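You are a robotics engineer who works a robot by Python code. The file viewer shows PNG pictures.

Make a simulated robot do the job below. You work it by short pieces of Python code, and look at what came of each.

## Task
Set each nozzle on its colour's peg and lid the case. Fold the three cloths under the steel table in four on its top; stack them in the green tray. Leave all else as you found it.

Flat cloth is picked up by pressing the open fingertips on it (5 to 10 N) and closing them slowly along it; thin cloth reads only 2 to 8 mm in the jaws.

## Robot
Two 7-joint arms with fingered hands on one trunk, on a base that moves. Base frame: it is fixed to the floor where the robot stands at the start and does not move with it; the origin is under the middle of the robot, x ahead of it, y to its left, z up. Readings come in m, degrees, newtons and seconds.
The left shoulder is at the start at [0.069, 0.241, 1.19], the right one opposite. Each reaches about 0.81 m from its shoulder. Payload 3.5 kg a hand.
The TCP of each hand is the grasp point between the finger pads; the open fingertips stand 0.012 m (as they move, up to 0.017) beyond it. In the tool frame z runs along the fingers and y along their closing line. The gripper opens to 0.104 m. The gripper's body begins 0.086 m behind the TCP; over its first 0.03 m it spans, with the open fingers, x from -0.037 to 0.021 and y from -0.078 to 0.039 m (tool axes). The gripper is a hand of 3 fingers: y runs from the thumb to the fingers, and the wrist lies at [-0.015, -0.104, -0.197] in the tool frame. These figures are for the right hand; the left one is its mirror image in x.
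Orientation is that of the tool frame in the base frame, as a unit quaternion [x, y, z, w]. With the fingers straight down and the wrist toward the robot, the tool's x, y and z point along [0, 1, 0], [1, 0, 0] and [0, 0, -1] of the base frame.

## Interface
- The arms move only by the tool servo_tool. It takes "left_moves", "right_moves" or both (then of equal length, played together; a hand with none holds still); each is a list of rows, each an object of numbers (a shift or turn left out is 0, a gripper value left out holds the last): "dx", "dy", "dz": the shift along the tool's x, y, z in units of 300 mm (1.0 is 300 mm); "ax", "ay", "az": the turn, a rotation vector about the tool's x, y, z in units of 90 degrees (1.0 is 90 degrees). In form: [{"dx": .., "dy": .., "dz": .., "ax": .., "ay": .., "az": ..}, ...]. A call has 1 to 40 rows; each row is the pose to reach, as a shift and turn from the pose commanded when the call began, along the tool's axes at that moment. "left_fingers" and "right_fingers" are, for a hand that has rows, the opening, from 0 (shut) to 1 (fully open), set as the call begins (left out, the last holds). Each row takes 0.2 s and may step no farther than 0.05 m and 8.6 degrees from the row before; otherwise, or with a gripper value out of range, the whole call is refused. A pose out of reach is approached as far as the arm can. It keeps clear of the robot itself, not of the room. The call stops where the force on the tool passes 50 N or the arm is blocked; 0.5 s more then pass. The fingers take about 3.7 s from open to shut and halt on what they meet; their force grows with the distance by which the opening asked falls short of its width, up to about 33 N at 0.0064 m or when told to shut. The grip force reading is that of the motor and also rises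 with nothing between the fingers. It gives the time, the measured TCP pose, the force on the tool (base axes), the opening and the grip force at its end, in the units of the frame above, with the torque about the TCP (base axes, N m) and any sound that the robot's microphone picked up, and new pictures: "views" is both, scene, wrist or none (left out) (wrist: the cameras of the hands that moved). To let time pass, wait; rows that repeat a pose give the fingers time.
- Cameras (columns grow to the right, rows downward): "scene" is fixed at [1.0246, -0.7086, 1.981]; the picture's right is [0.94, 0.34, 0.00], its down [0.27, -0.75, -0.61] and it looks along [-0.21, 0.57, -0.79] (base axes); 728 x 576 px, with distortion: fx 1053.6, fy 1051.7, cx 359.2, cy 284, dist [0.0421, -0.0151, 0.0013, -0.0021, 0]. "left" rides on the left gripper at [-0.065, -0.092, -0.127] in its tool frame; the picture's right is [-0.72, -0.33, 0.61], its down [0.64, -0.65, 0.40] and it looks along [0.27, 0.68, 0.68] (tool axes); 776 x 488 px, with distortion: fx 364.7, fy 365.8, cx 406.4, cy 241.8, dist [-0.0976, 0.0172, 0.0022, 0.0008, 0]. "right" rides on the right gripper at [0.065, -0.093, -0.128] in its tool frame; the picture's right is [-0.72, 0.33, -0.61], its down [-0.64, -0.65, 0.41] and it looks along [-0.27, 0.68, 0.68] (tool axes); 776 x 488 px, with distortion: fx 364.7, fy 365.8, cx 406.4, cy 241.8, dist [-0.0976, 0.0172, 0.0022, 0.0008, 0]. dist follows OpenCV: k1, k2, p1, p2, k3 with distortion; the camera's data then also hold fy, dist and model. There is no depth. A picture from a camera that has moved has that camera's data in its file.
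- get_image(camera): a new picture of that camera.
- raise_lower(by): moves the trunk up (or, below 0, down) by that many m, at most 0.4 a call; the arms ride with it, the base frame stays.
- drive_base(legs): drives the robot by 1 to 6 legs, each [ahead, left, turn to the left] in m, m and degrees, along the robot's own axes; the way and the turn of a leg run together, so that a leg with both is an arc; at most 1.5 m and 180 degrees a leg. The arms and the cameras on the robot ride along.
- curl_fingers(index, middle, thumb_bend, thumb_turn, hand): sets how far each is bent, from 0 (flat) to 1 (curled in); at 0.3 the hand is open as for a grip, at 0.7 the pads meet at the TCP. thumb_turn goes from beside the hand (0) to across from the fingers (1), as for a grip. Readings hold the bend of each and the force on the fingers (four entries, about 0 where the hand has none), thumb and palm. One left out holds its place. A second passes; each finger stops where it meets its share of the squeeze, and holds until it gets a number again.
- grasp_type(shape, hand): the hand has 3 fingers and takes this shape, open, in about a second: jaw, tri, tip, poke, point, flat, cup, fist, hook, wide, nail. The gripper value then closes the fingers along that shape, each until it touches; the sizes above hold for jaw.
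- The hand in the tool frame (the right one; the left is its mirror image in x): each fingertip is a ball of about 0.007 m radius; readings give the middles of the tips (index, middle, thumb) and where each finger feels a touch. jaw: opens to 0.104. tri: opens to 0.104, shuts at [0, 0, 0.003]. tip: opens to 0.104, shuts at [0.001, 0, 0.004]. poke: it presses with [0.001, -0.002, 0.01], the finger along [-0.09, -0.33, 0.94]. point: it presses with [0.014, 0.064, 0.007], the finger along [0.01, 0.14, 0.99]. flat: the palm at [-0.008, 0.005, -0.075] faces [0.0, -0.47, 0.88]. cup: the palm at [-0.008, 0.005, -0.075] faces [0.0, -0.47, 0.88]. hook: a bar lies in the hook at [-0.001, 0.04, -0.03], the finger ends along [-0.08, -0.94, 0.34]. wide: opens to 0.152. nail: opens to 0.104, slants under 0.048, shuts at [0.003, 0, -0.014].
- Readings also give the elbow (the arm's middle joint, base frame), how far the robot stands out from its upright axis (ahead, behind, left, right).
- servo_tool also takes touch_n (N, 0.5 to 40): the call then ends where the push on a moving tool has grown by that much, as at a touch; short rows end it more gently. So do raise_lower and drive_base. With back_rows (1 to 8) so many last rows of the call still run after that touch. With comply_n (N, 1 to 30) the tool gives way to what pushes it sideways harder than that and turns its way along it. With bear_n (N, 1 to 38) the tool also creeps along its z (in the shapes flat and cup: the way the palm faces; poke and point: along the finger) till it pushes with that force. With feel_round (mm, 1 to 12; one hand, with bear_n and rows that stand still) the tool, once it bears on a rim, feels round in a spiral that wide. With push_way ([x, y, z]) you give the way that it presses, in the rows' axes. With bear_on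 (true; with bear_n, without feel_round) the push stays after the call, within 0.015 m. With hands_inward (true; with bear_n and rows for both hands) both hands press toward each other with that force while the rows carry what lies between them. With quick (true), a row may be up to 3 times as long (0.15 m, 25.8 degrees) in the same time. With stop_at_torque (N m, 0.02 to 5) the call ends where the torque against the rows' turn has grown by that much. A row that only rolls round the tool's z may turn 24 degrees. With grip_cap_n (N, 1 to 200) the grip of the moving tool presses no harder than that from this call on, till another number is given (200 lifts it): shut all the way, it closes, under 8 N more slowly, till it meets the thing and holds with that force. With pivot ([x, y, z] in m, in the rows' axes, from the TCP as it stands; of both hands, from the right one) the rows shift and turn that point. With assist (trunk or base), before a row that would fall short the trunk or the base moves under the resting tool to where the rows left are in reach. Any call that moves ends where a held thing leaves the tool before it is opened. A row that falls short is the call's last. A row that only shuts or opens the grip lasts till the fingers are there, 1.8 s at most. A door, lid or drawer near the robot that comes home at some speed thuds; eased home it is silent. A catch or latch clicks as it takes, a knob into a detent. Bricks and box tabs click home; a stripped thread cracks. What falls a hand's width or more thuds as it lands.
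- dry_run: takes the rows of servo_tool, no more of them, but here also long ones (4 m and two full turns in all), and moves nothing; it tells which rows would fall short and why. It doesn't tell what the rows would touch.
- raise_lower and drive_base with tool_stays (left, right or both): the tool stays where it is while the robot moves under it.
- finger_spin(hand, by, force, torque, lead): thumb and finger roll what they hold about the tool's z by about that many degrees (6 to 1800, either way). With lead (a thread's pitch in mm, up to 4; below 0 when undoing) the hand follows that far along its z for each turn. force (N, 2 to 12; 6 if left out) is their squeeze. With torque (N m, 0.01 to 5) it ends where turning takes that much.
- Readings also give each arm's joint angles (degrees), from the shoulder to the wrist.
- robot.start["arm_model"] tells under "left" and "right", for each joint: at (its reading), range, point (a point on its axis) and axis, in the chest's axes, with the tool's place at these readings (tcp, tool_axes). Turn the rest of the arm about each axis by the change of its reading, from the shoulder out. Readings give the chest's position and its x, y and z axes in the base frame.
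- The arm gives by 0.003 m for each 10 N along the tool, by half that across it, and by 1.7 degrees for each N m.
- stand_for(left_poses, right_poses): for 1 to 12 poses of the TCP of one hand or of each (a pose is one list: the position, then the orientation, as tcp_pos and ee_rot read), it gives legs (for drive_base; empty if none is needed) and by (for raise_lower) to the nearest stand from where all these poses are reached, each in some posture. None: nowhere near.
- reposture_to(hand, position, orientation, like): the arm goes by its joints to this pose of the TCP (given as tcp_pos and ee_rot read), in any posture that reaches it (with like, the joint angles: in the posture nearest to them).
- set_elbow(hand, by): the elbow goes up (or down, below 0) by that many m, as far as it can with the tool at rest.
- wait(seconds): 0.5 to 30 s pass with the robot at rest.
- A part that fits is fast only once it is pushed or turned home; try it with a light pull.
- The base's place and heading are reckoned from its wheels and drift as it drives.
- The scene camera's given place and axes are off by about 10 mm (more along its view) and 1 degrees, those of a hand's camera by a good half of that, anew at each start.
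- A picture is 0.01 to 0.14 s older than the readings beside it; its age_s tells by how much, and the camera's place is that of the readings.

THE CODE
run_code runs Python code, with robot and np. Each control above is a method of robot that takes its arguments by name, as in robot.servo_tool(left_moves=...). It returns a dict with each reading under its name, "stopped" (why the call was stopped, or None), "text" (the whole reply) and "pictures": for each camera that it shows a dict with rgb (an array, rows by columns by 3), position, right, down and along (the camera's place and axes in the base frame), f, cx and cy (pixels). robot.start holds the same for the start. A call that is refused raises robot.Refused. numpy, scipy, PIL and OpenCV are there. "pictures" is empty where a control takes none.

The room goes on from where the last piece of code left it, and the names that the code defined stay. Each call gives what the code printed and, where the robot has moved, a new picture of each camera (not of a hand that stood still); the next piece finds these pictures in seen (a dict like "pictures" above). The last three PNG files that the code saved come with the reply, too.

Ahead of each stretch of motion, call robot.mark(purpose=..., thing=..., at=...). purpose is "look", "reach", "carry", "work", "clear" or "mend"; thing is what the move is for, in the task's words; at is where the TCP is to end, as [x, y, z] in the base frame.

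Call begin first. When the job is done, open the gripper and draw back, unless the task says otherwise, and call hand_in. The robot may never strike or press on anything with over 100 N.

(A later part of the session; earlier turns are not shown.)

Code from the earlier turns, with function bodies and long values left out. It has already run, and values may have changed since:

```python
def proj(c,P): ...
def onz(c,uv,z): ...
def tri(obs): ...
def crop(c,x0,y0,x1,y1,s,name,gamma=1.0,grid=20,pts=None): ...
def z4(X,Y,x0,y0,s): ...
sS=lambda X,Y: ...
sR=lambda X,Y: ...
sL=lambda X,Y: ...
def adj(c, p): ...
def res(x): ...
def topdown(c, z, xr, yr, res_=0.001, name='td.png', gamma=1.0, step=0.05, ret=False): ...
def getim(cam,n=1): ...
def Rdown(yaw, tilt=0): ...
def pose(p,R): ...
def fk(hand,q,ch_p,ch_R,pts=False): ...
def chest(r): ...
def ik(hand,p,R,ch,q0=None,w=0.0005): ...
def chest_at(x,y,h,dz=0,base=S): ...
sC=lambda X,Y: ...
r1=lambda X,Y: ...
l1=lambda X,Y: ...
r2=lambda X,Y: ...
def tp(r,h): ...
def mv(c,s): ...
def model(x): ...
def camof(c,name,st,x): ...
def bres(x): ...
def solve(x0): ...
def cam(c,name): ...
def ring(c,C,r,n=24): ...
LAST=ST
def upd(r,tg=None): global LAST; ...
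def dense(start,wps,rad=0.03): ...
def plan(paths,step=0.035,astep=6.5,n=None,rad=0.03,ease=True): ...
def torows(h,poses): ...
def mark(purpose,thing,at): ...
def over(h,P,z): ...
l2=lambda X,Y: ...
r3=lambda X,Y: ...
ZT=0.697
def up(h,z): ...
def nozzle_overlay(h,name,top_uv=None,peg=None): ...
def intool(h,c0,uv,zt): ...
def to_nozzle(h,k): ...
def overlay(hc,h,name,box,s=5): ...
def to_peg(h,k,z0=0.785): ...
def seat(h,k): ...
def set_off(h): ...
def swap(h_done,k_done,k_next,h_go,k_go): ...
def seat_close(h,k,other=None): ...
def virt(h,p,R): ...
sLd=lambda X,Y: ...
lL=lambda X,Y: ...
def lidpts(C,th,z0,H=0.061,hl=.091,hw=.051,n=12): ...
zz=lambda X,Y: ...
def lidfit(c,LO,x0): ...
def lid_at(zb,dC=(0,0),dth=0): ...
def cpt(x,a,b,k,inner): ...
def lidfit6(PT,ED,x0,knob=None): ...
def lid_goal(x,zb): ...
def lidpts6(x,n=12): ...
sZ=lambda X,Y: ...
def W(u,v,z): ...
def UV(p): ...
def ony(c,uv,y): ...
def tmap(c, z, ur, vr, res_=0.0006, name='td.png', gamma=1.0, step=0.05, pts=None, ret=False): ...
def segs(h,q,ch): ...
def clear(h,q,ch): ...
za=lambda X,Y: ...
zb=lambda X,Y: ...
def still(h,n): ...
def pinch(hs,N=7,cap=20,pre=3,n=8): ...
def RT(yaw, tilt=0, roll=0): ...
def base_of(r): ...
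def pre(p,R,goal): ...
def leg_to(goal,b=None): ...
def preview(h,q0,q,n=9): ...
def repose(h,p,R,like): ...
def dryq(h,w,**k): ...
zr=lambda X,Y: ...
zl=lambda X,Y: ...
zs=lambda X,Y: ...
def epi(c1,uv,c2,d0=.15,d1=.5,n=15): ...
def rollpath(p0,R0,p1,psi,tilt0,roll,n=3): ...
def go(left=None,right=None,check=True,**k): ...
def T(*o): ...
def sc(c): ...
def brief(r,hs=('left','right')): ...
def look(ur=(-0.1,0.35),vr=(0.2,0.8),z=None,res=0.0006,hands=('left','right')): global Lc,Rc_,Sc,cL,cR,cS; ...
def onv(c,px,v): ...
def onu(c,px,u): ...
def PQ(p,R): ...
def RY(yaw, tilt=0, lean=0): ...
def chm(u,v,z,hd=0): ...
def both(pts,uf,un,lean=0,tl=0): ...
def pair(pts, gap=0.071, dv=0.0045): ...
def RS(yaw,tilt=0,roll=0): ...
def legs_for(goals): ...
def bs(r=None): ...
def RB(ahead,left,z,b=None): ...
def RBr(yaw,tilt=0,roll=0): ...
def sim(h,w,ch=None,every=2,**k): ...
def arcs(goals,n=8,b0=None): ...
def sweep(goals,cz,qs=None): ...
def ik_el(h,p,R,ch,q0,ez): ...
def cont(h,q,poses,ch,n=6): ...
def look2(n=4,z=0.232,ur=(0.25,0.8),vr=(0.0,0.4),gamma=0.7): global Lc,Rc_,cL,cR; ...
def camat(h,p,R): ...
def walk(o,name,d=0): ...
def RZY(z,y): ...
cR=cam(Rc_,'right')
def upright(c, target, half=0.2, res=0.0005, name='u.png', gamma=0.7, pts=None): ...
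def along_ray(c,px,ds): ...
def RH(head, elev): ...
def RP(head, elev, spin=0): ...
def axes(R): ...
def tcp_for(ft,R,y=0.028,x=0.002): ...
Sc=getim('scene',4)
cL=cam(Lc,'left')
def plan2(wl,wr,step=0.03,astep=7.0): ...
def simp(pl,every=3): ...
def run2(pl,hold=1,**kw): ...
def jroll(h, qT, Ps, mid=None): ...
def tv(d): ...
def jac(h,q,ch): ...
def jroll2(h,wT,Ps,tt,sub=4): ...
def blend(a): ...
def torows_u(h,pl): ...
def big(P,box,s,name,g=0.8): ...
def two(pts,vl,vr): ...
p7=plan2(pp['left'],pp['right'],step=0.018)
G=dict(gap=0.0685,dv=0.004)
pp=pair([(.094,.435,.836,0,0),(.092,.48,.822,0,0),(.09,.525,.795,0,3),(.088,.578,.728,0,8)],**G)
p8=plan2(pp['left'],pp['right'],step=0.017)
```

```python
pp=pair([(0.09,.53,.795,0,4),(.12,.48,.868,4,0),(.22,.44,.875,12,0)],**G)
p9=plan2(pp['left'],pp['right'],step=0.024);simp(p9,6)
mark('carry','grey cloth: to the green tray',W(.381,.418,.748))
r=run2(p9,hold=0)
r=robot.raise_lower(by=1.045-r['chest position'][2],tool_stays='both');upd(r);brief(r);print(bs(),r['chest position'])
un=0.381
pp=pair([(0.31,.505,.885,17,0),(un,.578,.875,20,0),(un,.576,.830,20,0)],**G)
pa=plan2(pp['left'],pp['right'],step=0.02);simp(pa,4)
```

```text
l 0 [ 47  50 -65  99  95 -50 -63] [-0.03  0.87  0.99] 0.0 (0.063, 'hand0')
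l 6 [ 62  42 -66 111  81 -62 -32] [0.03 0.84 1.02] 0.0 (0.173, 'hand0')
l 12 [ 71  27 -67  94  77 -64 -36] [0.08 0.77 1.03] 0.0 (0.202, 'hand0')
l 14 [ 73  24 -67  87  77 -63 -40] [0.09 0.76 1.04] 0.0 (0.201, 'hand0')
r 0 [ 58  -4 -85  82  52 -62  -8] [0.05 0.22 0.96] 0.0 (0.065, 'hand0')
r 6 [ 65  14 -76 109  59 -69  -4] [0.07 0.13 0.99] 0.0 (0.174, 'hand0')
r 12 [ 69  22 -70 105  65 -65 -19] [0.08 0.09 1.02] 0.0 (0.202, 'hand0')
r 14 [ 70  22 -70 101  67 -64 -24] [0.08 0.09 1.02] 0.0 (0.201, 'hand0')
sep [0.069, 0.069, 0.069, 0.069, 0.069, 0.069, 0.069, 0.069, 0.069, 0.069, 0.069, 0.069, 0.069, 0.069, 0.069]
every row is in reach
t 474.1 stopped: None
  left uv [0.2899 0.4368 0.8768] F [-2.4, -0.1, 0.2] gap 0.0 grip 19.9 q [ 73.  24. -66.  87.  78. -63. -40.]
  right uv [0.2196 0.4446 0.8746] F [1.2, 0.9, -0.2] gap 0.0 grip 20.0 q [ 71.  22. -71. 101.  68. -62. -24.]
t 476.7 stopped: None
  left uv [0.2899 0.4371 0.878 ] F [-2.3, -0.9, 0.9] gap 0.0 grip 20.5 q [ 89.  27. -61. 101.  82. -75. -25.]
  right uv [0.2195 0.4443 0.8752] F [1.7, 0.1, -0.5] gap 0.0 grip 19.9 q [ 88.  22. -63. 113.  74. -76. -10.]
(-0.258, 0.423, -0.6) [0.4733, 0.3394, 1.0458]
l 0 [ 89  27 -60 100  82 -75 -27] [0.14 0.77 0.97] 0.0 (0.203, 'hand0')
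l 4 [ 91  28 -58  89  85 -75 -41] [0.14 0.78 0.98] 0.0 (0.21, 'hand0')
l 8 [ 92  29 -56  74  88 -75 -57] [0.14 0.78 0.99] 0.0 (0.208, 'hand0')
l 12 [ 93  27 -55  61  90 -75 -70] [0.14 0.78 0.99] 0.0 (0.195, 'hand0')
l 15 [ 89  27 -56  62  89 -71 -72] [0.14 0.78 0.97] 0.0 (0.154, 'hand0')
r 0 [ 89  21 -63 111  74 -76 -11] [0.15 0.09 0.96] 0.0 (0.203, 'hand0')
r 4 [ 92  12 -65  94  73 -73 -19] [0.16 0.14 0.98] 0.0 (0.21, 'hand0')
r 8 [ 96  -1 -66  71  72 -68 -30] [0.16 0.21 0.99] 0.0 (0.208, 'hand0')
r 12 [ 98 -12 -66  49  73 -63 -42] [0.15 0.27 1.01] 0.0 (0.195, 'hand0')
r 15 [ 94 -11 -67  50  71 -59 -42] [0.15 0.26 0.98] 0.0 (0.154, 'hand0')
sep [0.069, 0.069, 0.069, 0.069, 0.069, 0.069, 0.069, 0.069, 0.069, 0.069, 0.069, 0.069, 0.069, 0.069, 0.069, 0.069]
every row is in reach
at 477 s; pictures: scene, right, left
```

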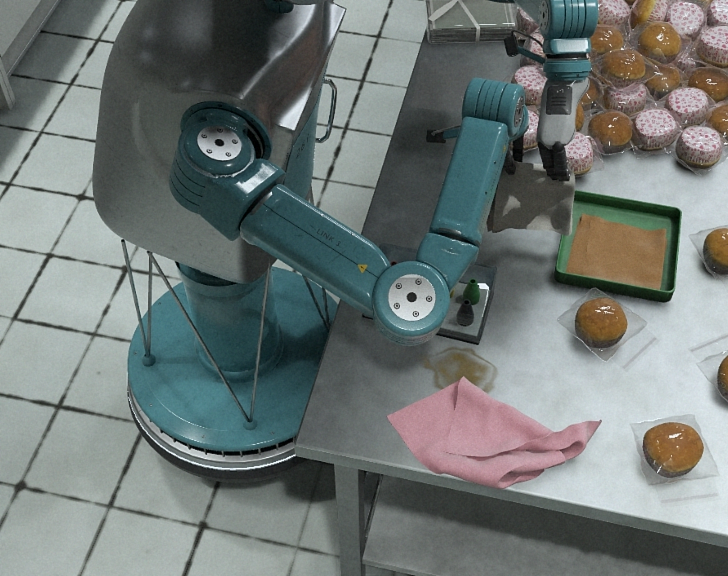

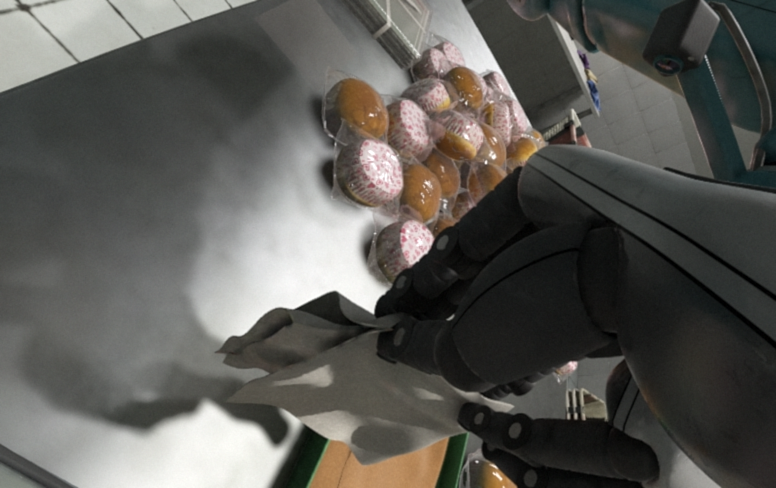

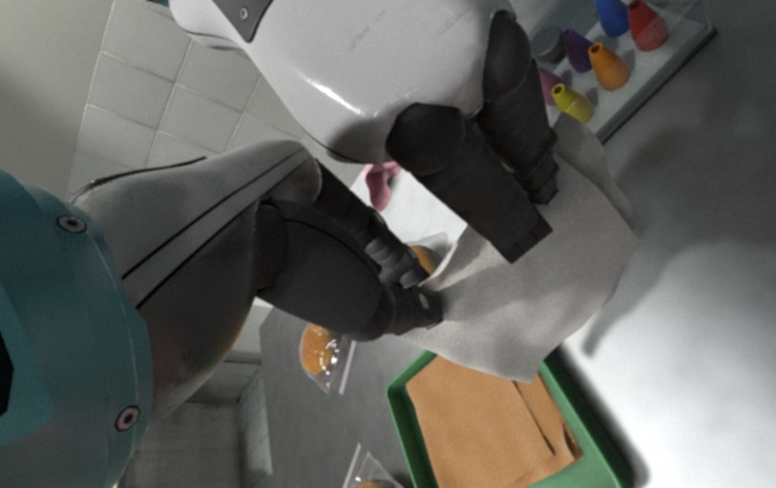

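```python
G=dict(gap=0.068,dv=0.004)
pp=pair([(0.31,.505,.885,17,0),(un,.574,.872,20,0),(un,.574,.832,20,0),(un,.50,.806,20,0),(un,.445,.776,20,-4)],**G)
pa=plan2(pp['left'],pp['right'],step=0.018)
r=run2(pa,hold=1)
look(ur=(0.25,0.6),vr=(0.28,0.68),z=0.708)
big(Sc,(520,150,720,330),5,'c.png')
```

```text
t 482.3 stopped: None
  left uv [0.4505 0.4418 0.7777] F [-3.7, -0.3, 0.7] gap 0.0 grip 19.9 q [ 88.  10. -63.  54.  78. -62. -61.]
  right uv [0.3801 0.4494 0.7745] F [3.8, 0.9, -0.6] gap 0.0 grip 19.8 q [ 92.  17. -82.  75.  88. -46. -46.]
at 482 s; pictures: scene, right, left, td.png, lr.png, c.png
```

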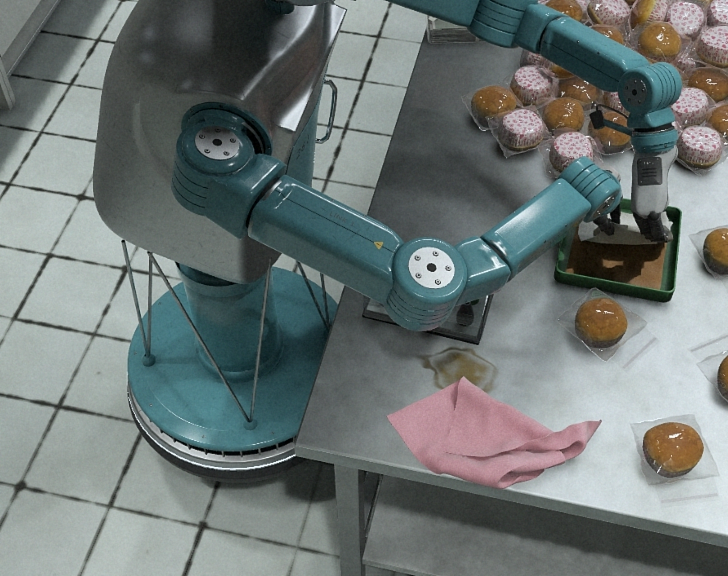

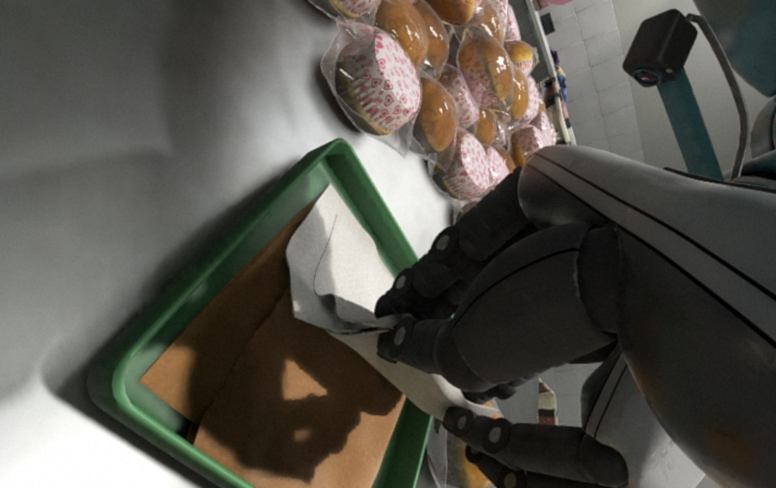

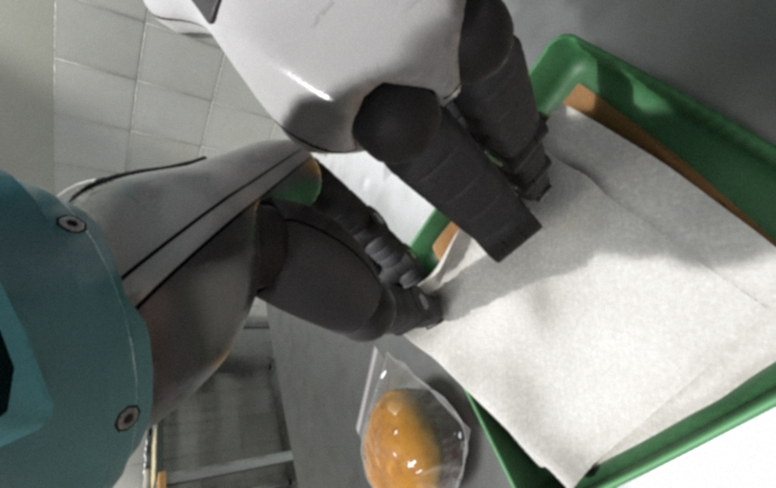

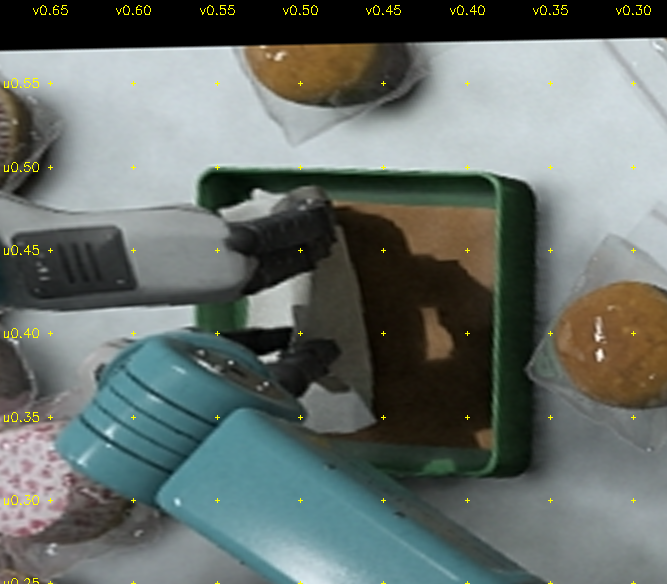

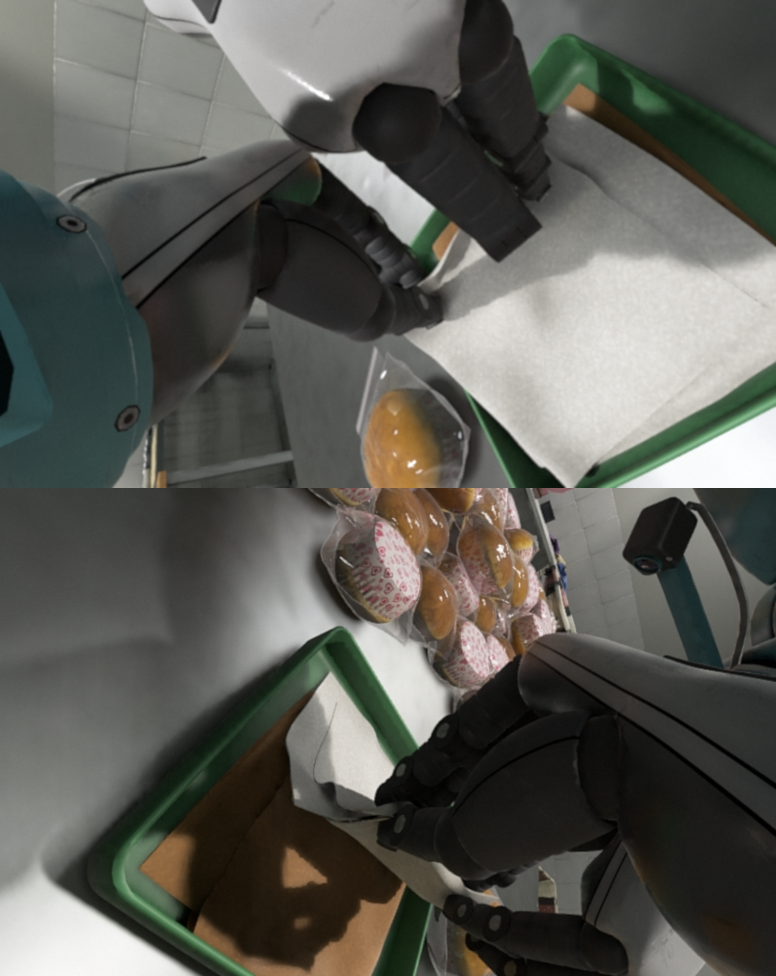

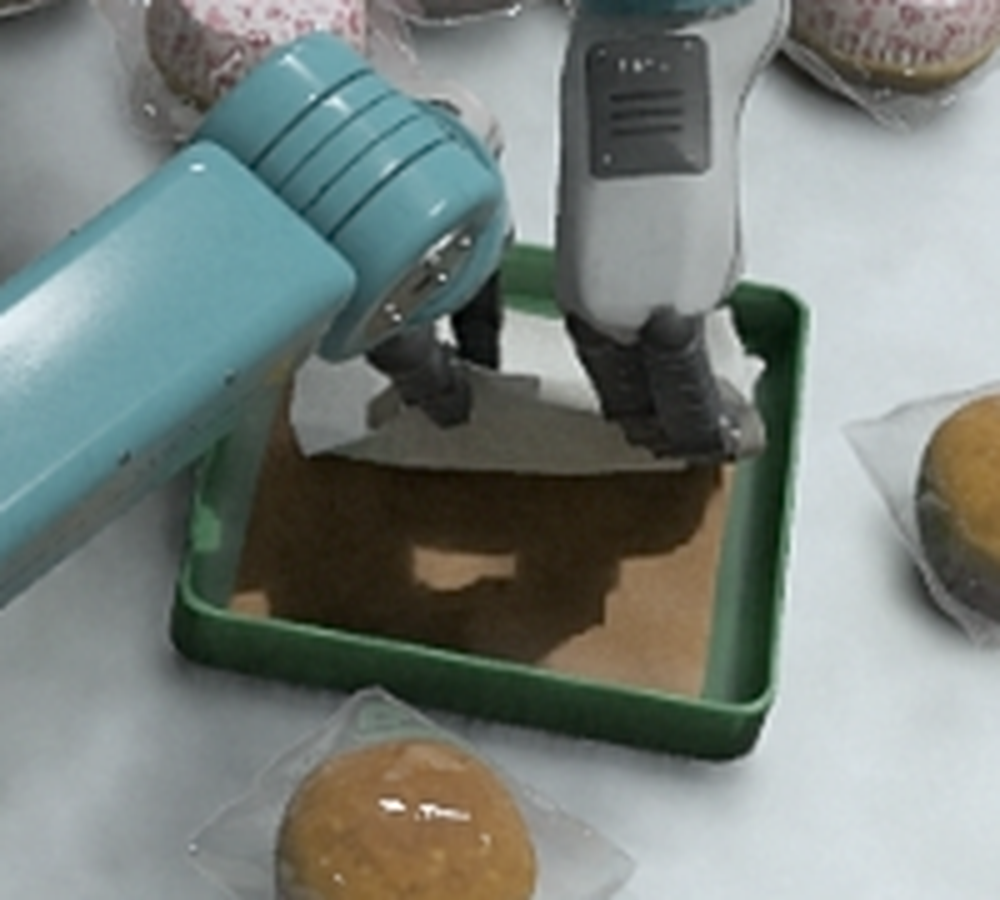

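```python
G=dict(gap=0.067,dv=0.004)
pp=pair([(.378,.428,.759,20,-6),(.377,.416,.744,20,-8)],**G)
pa=plan2(pp['left'],pp['right'],step=0.011)
r=run2(pa,hold=1)
look(ur=(0.25,0.6),vr=(0.28,0.68),z=0.712)
tmap(cL,0.712,(0.30,0.52),(0.33,0.6),0.0004,'a.png')
big(Sc,(520,150,720,330),5,'c.png')
```

```text
t 484.0 stopped: None
  left uv [0.4458 0.4129 0.7462] F [-2.5, 0.1, 0.4] gap 0.0 grip 20.4 q [ 88.   4. -66.  48.  72. -60. -58.]
  right uv [0.3763 0.421  0.7429] F [3.2, 0.9, 0.0] gap 0.0 grip 19.6 q [ 86.  22. -79.  76.  92. -43. -56.]
at 484 s; pictures: scene, right, left, lr.png, a.png, c.png
```

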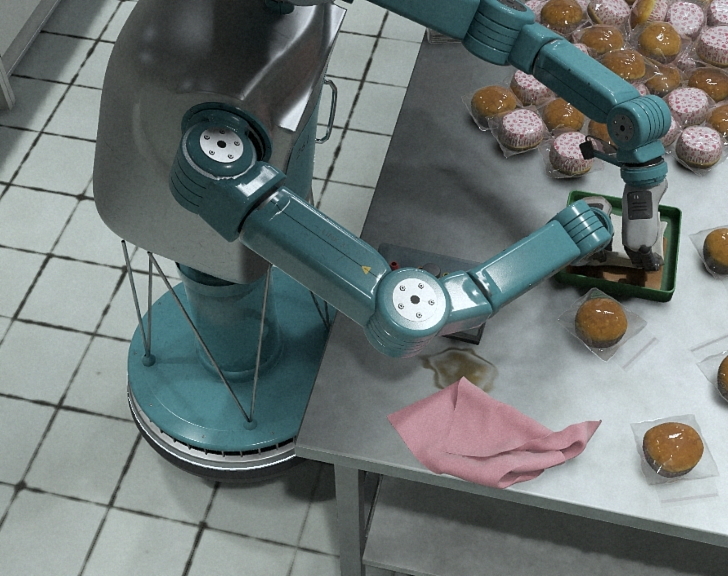

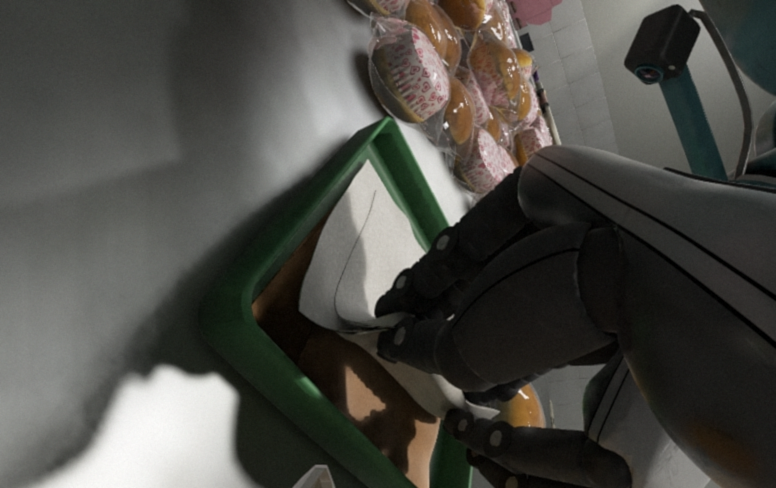

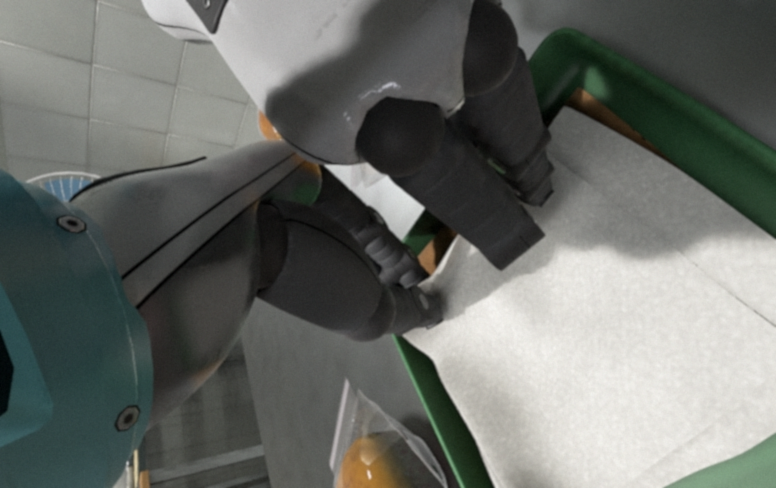

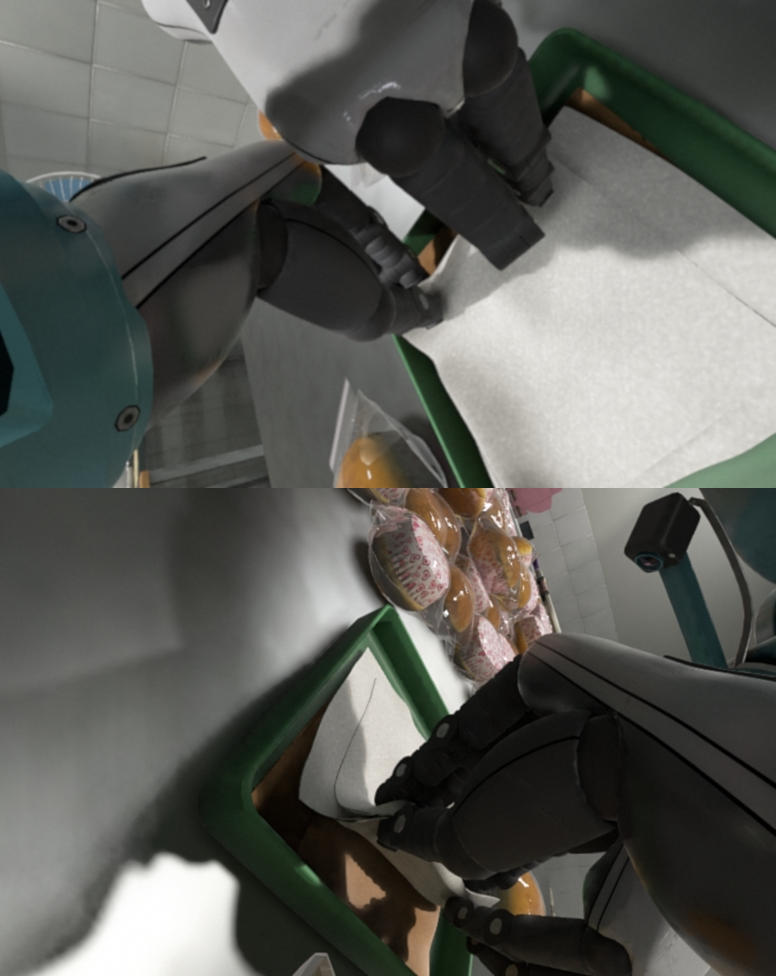

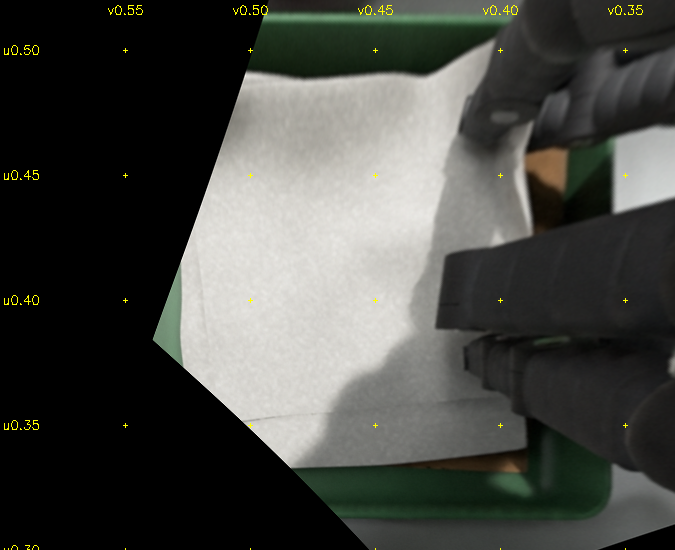

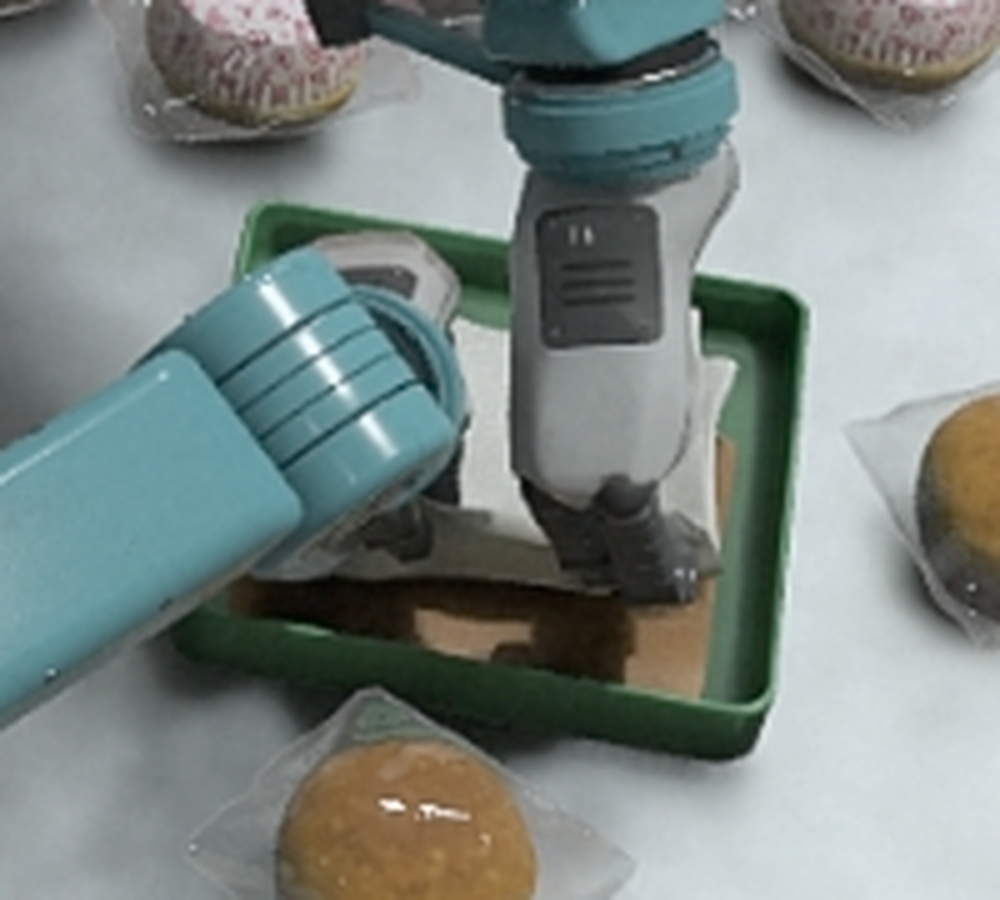

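```python
mark('clear','grey cloth: let go in the tray',W(.36,.42,.82))
pp=pair([(.377,.411,.744,20,-8),(.377,.404,.747,20,-7),(.376,.402,.760,20,-5),(.365,.41,.80,18,0)],**G)
go(left=pp['left'],right=pp['right'],lf=0.25,rf=0.25,n=12,rad=0.006)
look(ur=(0.25,0.6),vr=(0.28,0.68),z=0.712)
tmap(cL,0.715,(0.30,0.52),(0.33,0.6),0.0004,'a.png')
big(Sc,(520,150,720,330),5,'c.png')
```

```text
t 486.8 stopped: None
  left uv [0.4335 0.4073 0.8019] F [0.5, 0.4, 0.1] gap 0.027 grip 0.0 q [ 88.   8. -60.  56.  78. -64. -58.]
  right uv [0.3643 0.4152 0.7989] F [0.7, 0.1, -1.1] gap 0.0274 grip 0.0 q [ 96.  23. -83.  83.  88. -52. -40.]
at 487 s; pictures: scene, right, left, lr.png, a.png, c.png
```

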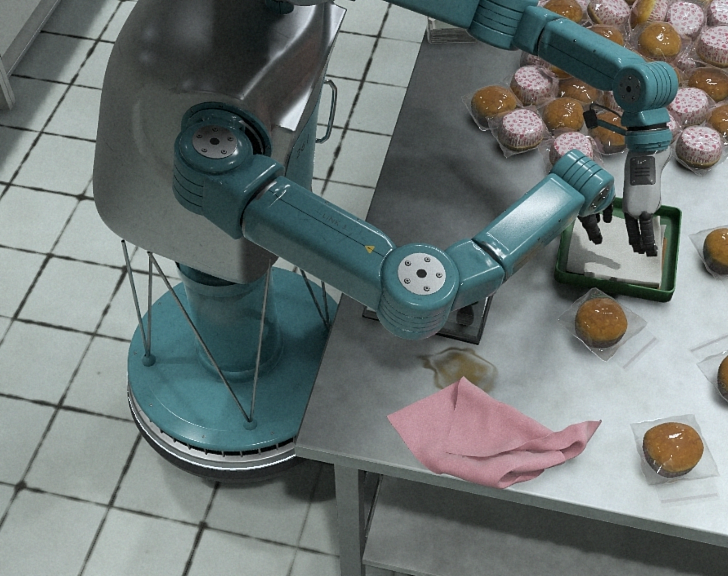

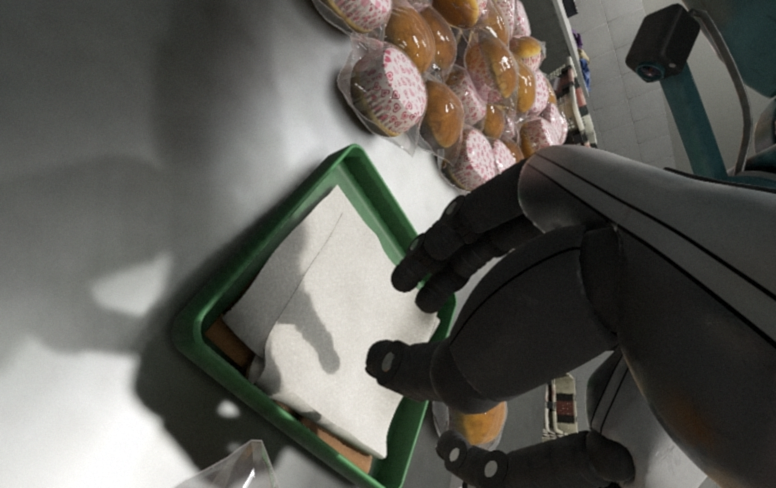

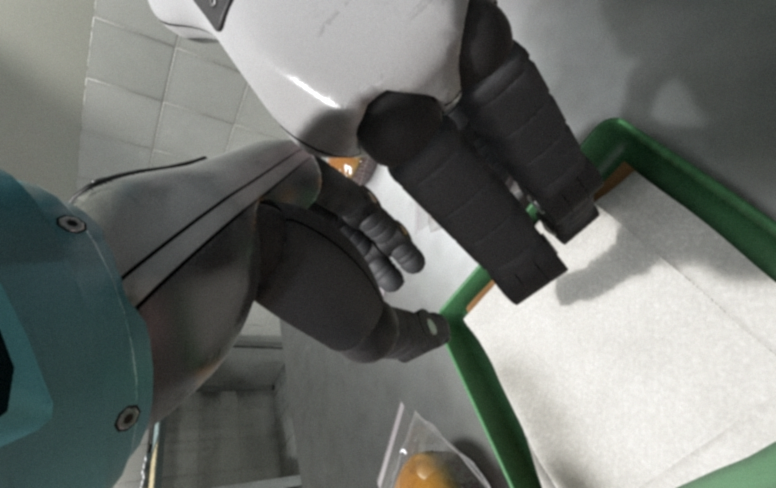

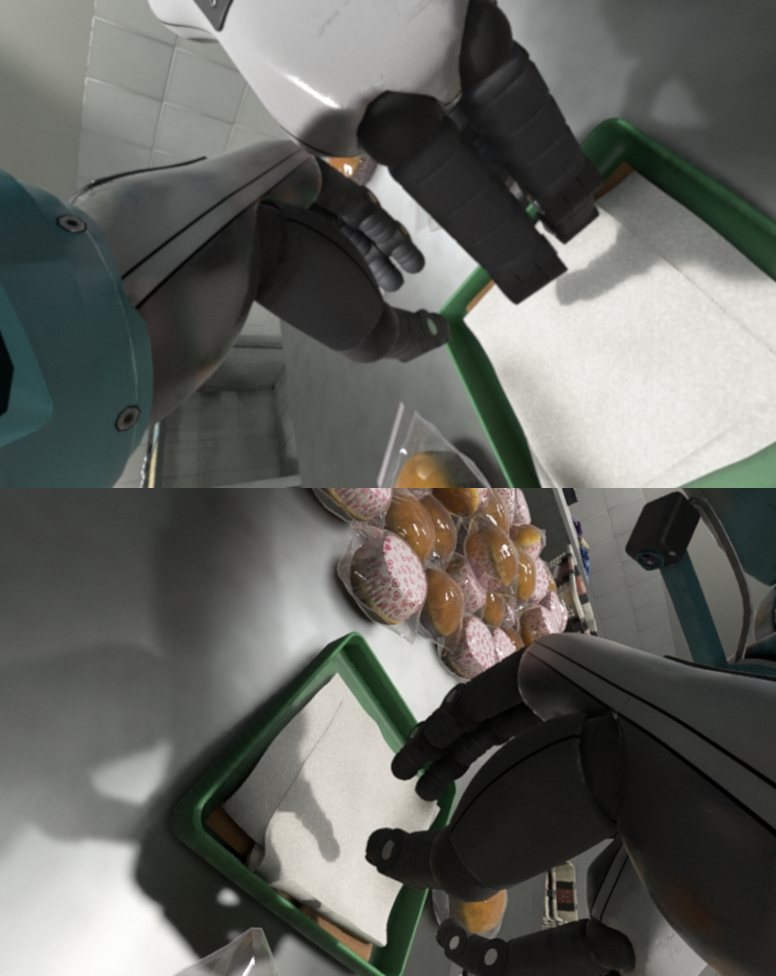

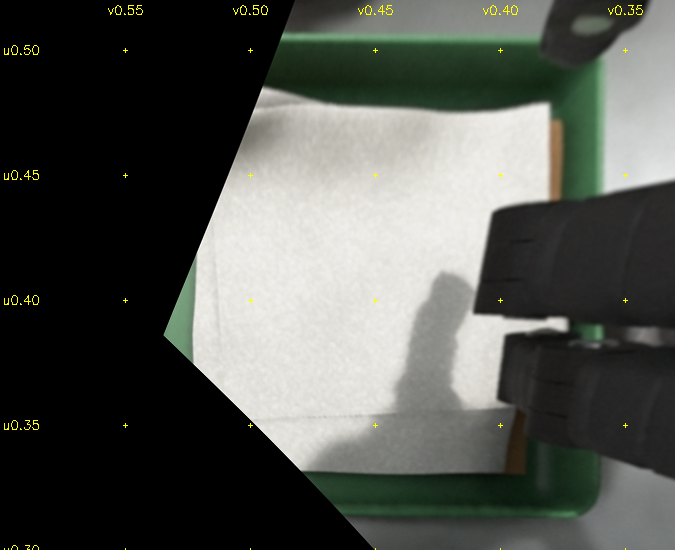

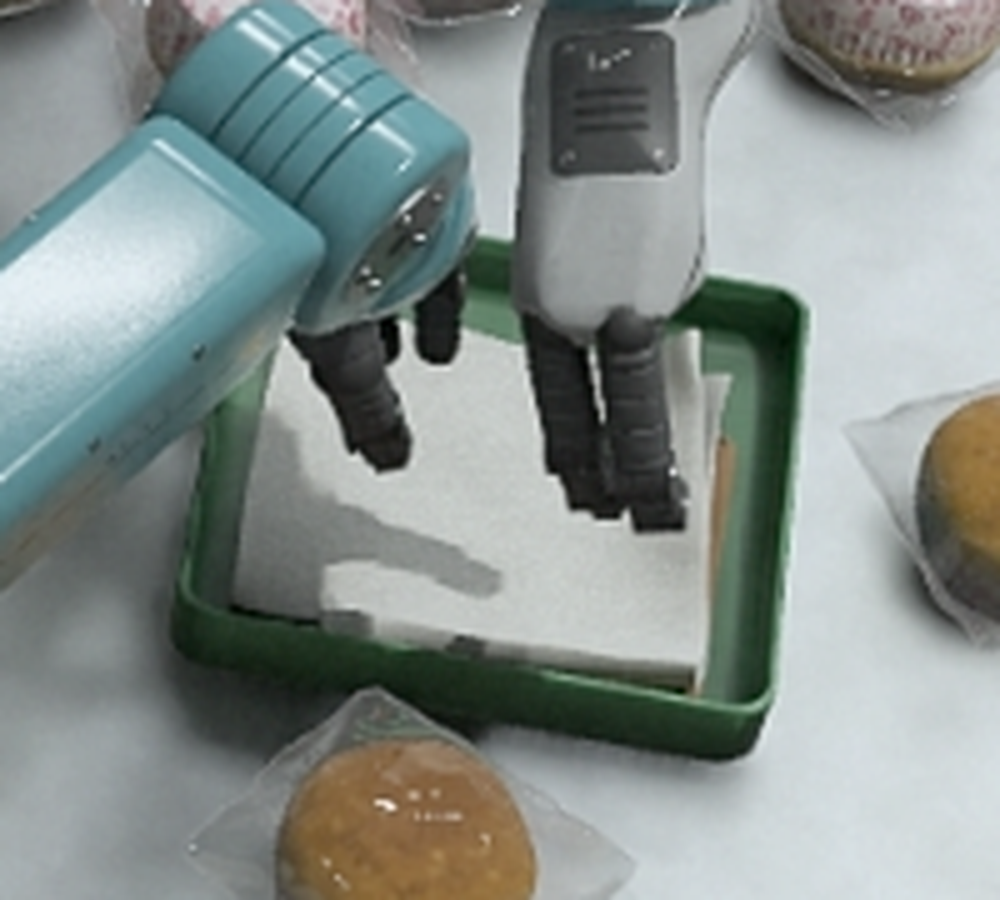

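```python
mark('reach','pink cloth: its free corner',W(.15,.07,.72))
r=robot.raise_lower(by=1.24-LAST['chest position'][2]);upd(r);brief(r)
lg=legs_for([(-0.395,0.45,0)]);print(lg)
r=robot.drive_base(legs=lg);upd(r);brief(r);print(bs(),r['chest position'])
look(ur=(0.0,0.5),vr=(-0.05,0.35),hands=())
big(Sc,(370,350,620,510),5,'c.png')
```

```text
t 489.7 stopped: None
  left uv [0.4246 0.4074 1.0391] F [-0.5, 0.0, 0.2] gap 0.027 grip 0.1 q [ 88.  -8. -44.  19.  73. -66. -80.]
  right uv [0.3641 0.4141 0.993 ] F [0.3, 0.7, -0.3] gap 0.0274 grip 0.0 q [ 74.   7. -53.  56.  73. -68. -60.]
[[-0.1377047162648932, 0.025813198951700422, 0.5999999999999943]]
t 491.6 stopped: None
  left uv [0.289  0.4427 1.0397] F [-0.4, 0.2, -0.4] gap 0.027 grip 0.0 q [ 88.  -8. -45.  20.  73. -66. -80.]
  right uv [0.2284 0.4484 0.9932] F [0.4, 0.8, -0.2] gap 0.0274 grip 0.1 q [ 74.   7. -53.  57.  73. -68. -60.]
(-0.391, 0.445, 0.4) [0.2687, 0.3414, 1.2378]
at 492 s; pictures: scene, right, left, td.png, c.png
```

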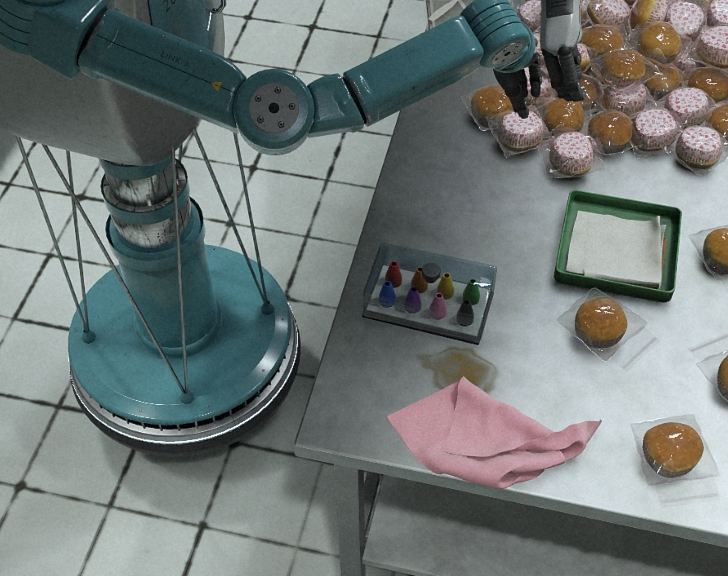

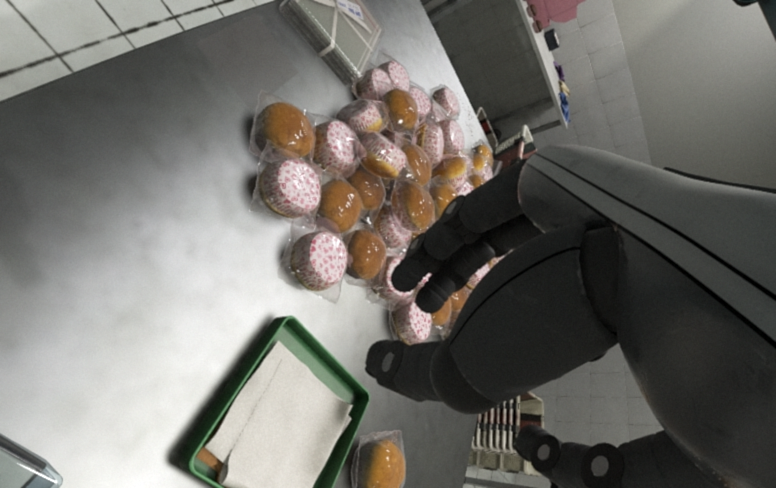

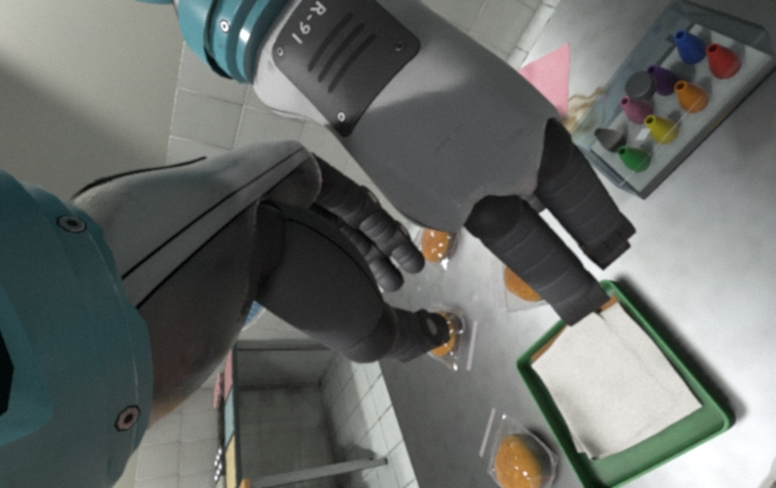

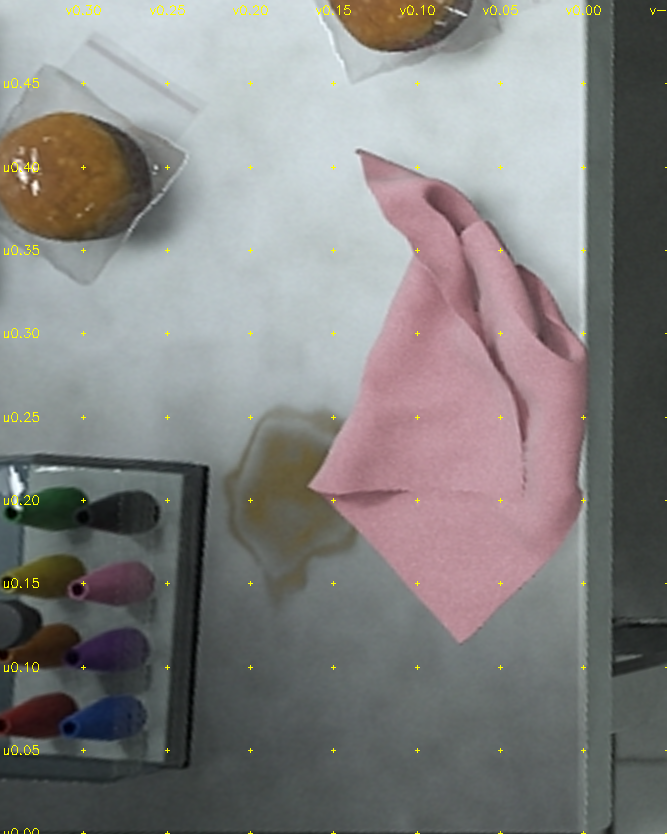

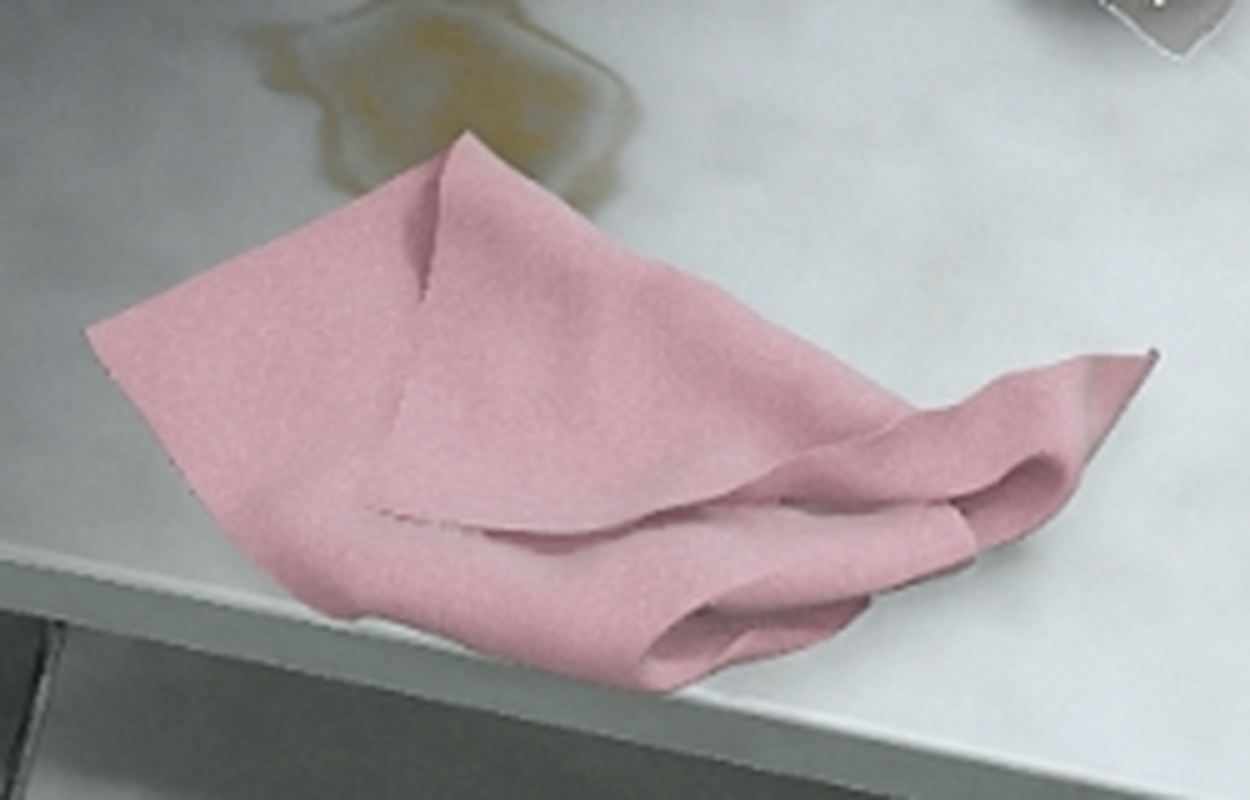

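```python
wl=[(W(.23,.53,1.0),RT(-65,12)),(W(.14,.62,.95),RT(-42,22,-8)),(W(.08,.66,.92),RT(-28,32,-20))]
wr=[(W(.19,.29,.93),RT(50,3)),(W(.16,.12,.83),RT(10,0)),(W(.154,.073,.755),RT(0,0))]
pb=plan2(wl,wr,step=0.035);simp(pb,5)
r=run2(pb,hold=1,right_fingers=0.42)
look(ur=(0.0,0.5),vr=(-0.05,0.35),hands=('right',))
tmap(cR,ZT+0.002,(0.05,0.3),(-0.03,0.25),0.0004,'b.png',pts=[(.154,.073)])
```

```text
l 0 [ 86  -5 -45  26  72 -67 -76] [-0.04  0.64  1.2 ] 0.0 (0.361, 'hand0')
l 5 [ 71  12 -41  56  74 -70 -49] [-0.06  0.73  1.13] 0.0 (0.336, 'hand0')
l 10 [ 49  29 -32  86  72 -62 -27] [-0.13  0.82  1.06] 0.0 (0.298, 'hand0')
l 15 [ 17  41 -16 109  66 -43 -10] [-0.27  0.88  1.01] 0.0 (0.251, 'hand0')
l 18 [  0  40  -7 114  66 -32  -8] [-0.33  0.88  1.  ] 0.0 (0.229, 'hand0')
r 0 [ 73   9 -53  60  73 -68 -57] [-0.05  0.18  1.13] 0.0 (0.315, 'hand0')
r 5 [ 60  27 -48  79  67 -66 -27] [-0.1   0.09  1.09] 0.0 (0.276, 'hand0')
r 10 [ 45  42 -41  89  56 -58  -2] [-0.17  0.02  1.07] 0.0 (0.214, 'hand0')
r 15 [ 32  45 -36  82  41 -48  17] [-0.21  0.    1.04] 0.0 (0.127, 'hand0')
r 18 [ 30  42 -35  74  37 -42  20] [-0.22  0.02  1.03] 0.0 (0.083, 'hand0')
sep [0.077, 0.088, 0.108, 0.134, 0.163, 0.194, 0.228, 0.263, 0.301, 0.343, 0.386, 0.429, 0.468, 0.504, 0.534, 0.563, 0.589, 0.606, 0.614]
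every row is in reach
t 496.2 stopped: None
  left uv [0.0792 0.6603 0.9202] F [0.3, 0.7, -0.6] gap 0.027 grip 0.0 q [  2.  47. -13. 114.  65. -25.  -1.]
  right uv [0.153  0.0729 0.7554] F [-0.1, -0.4, 0.3] gap 0.0437 grip 0.2 q [ 30.  43. -37.  74.  37. -42.  20.]
at 496 s; pictures: scene, right, left, td.png, lr.png, b.png
```

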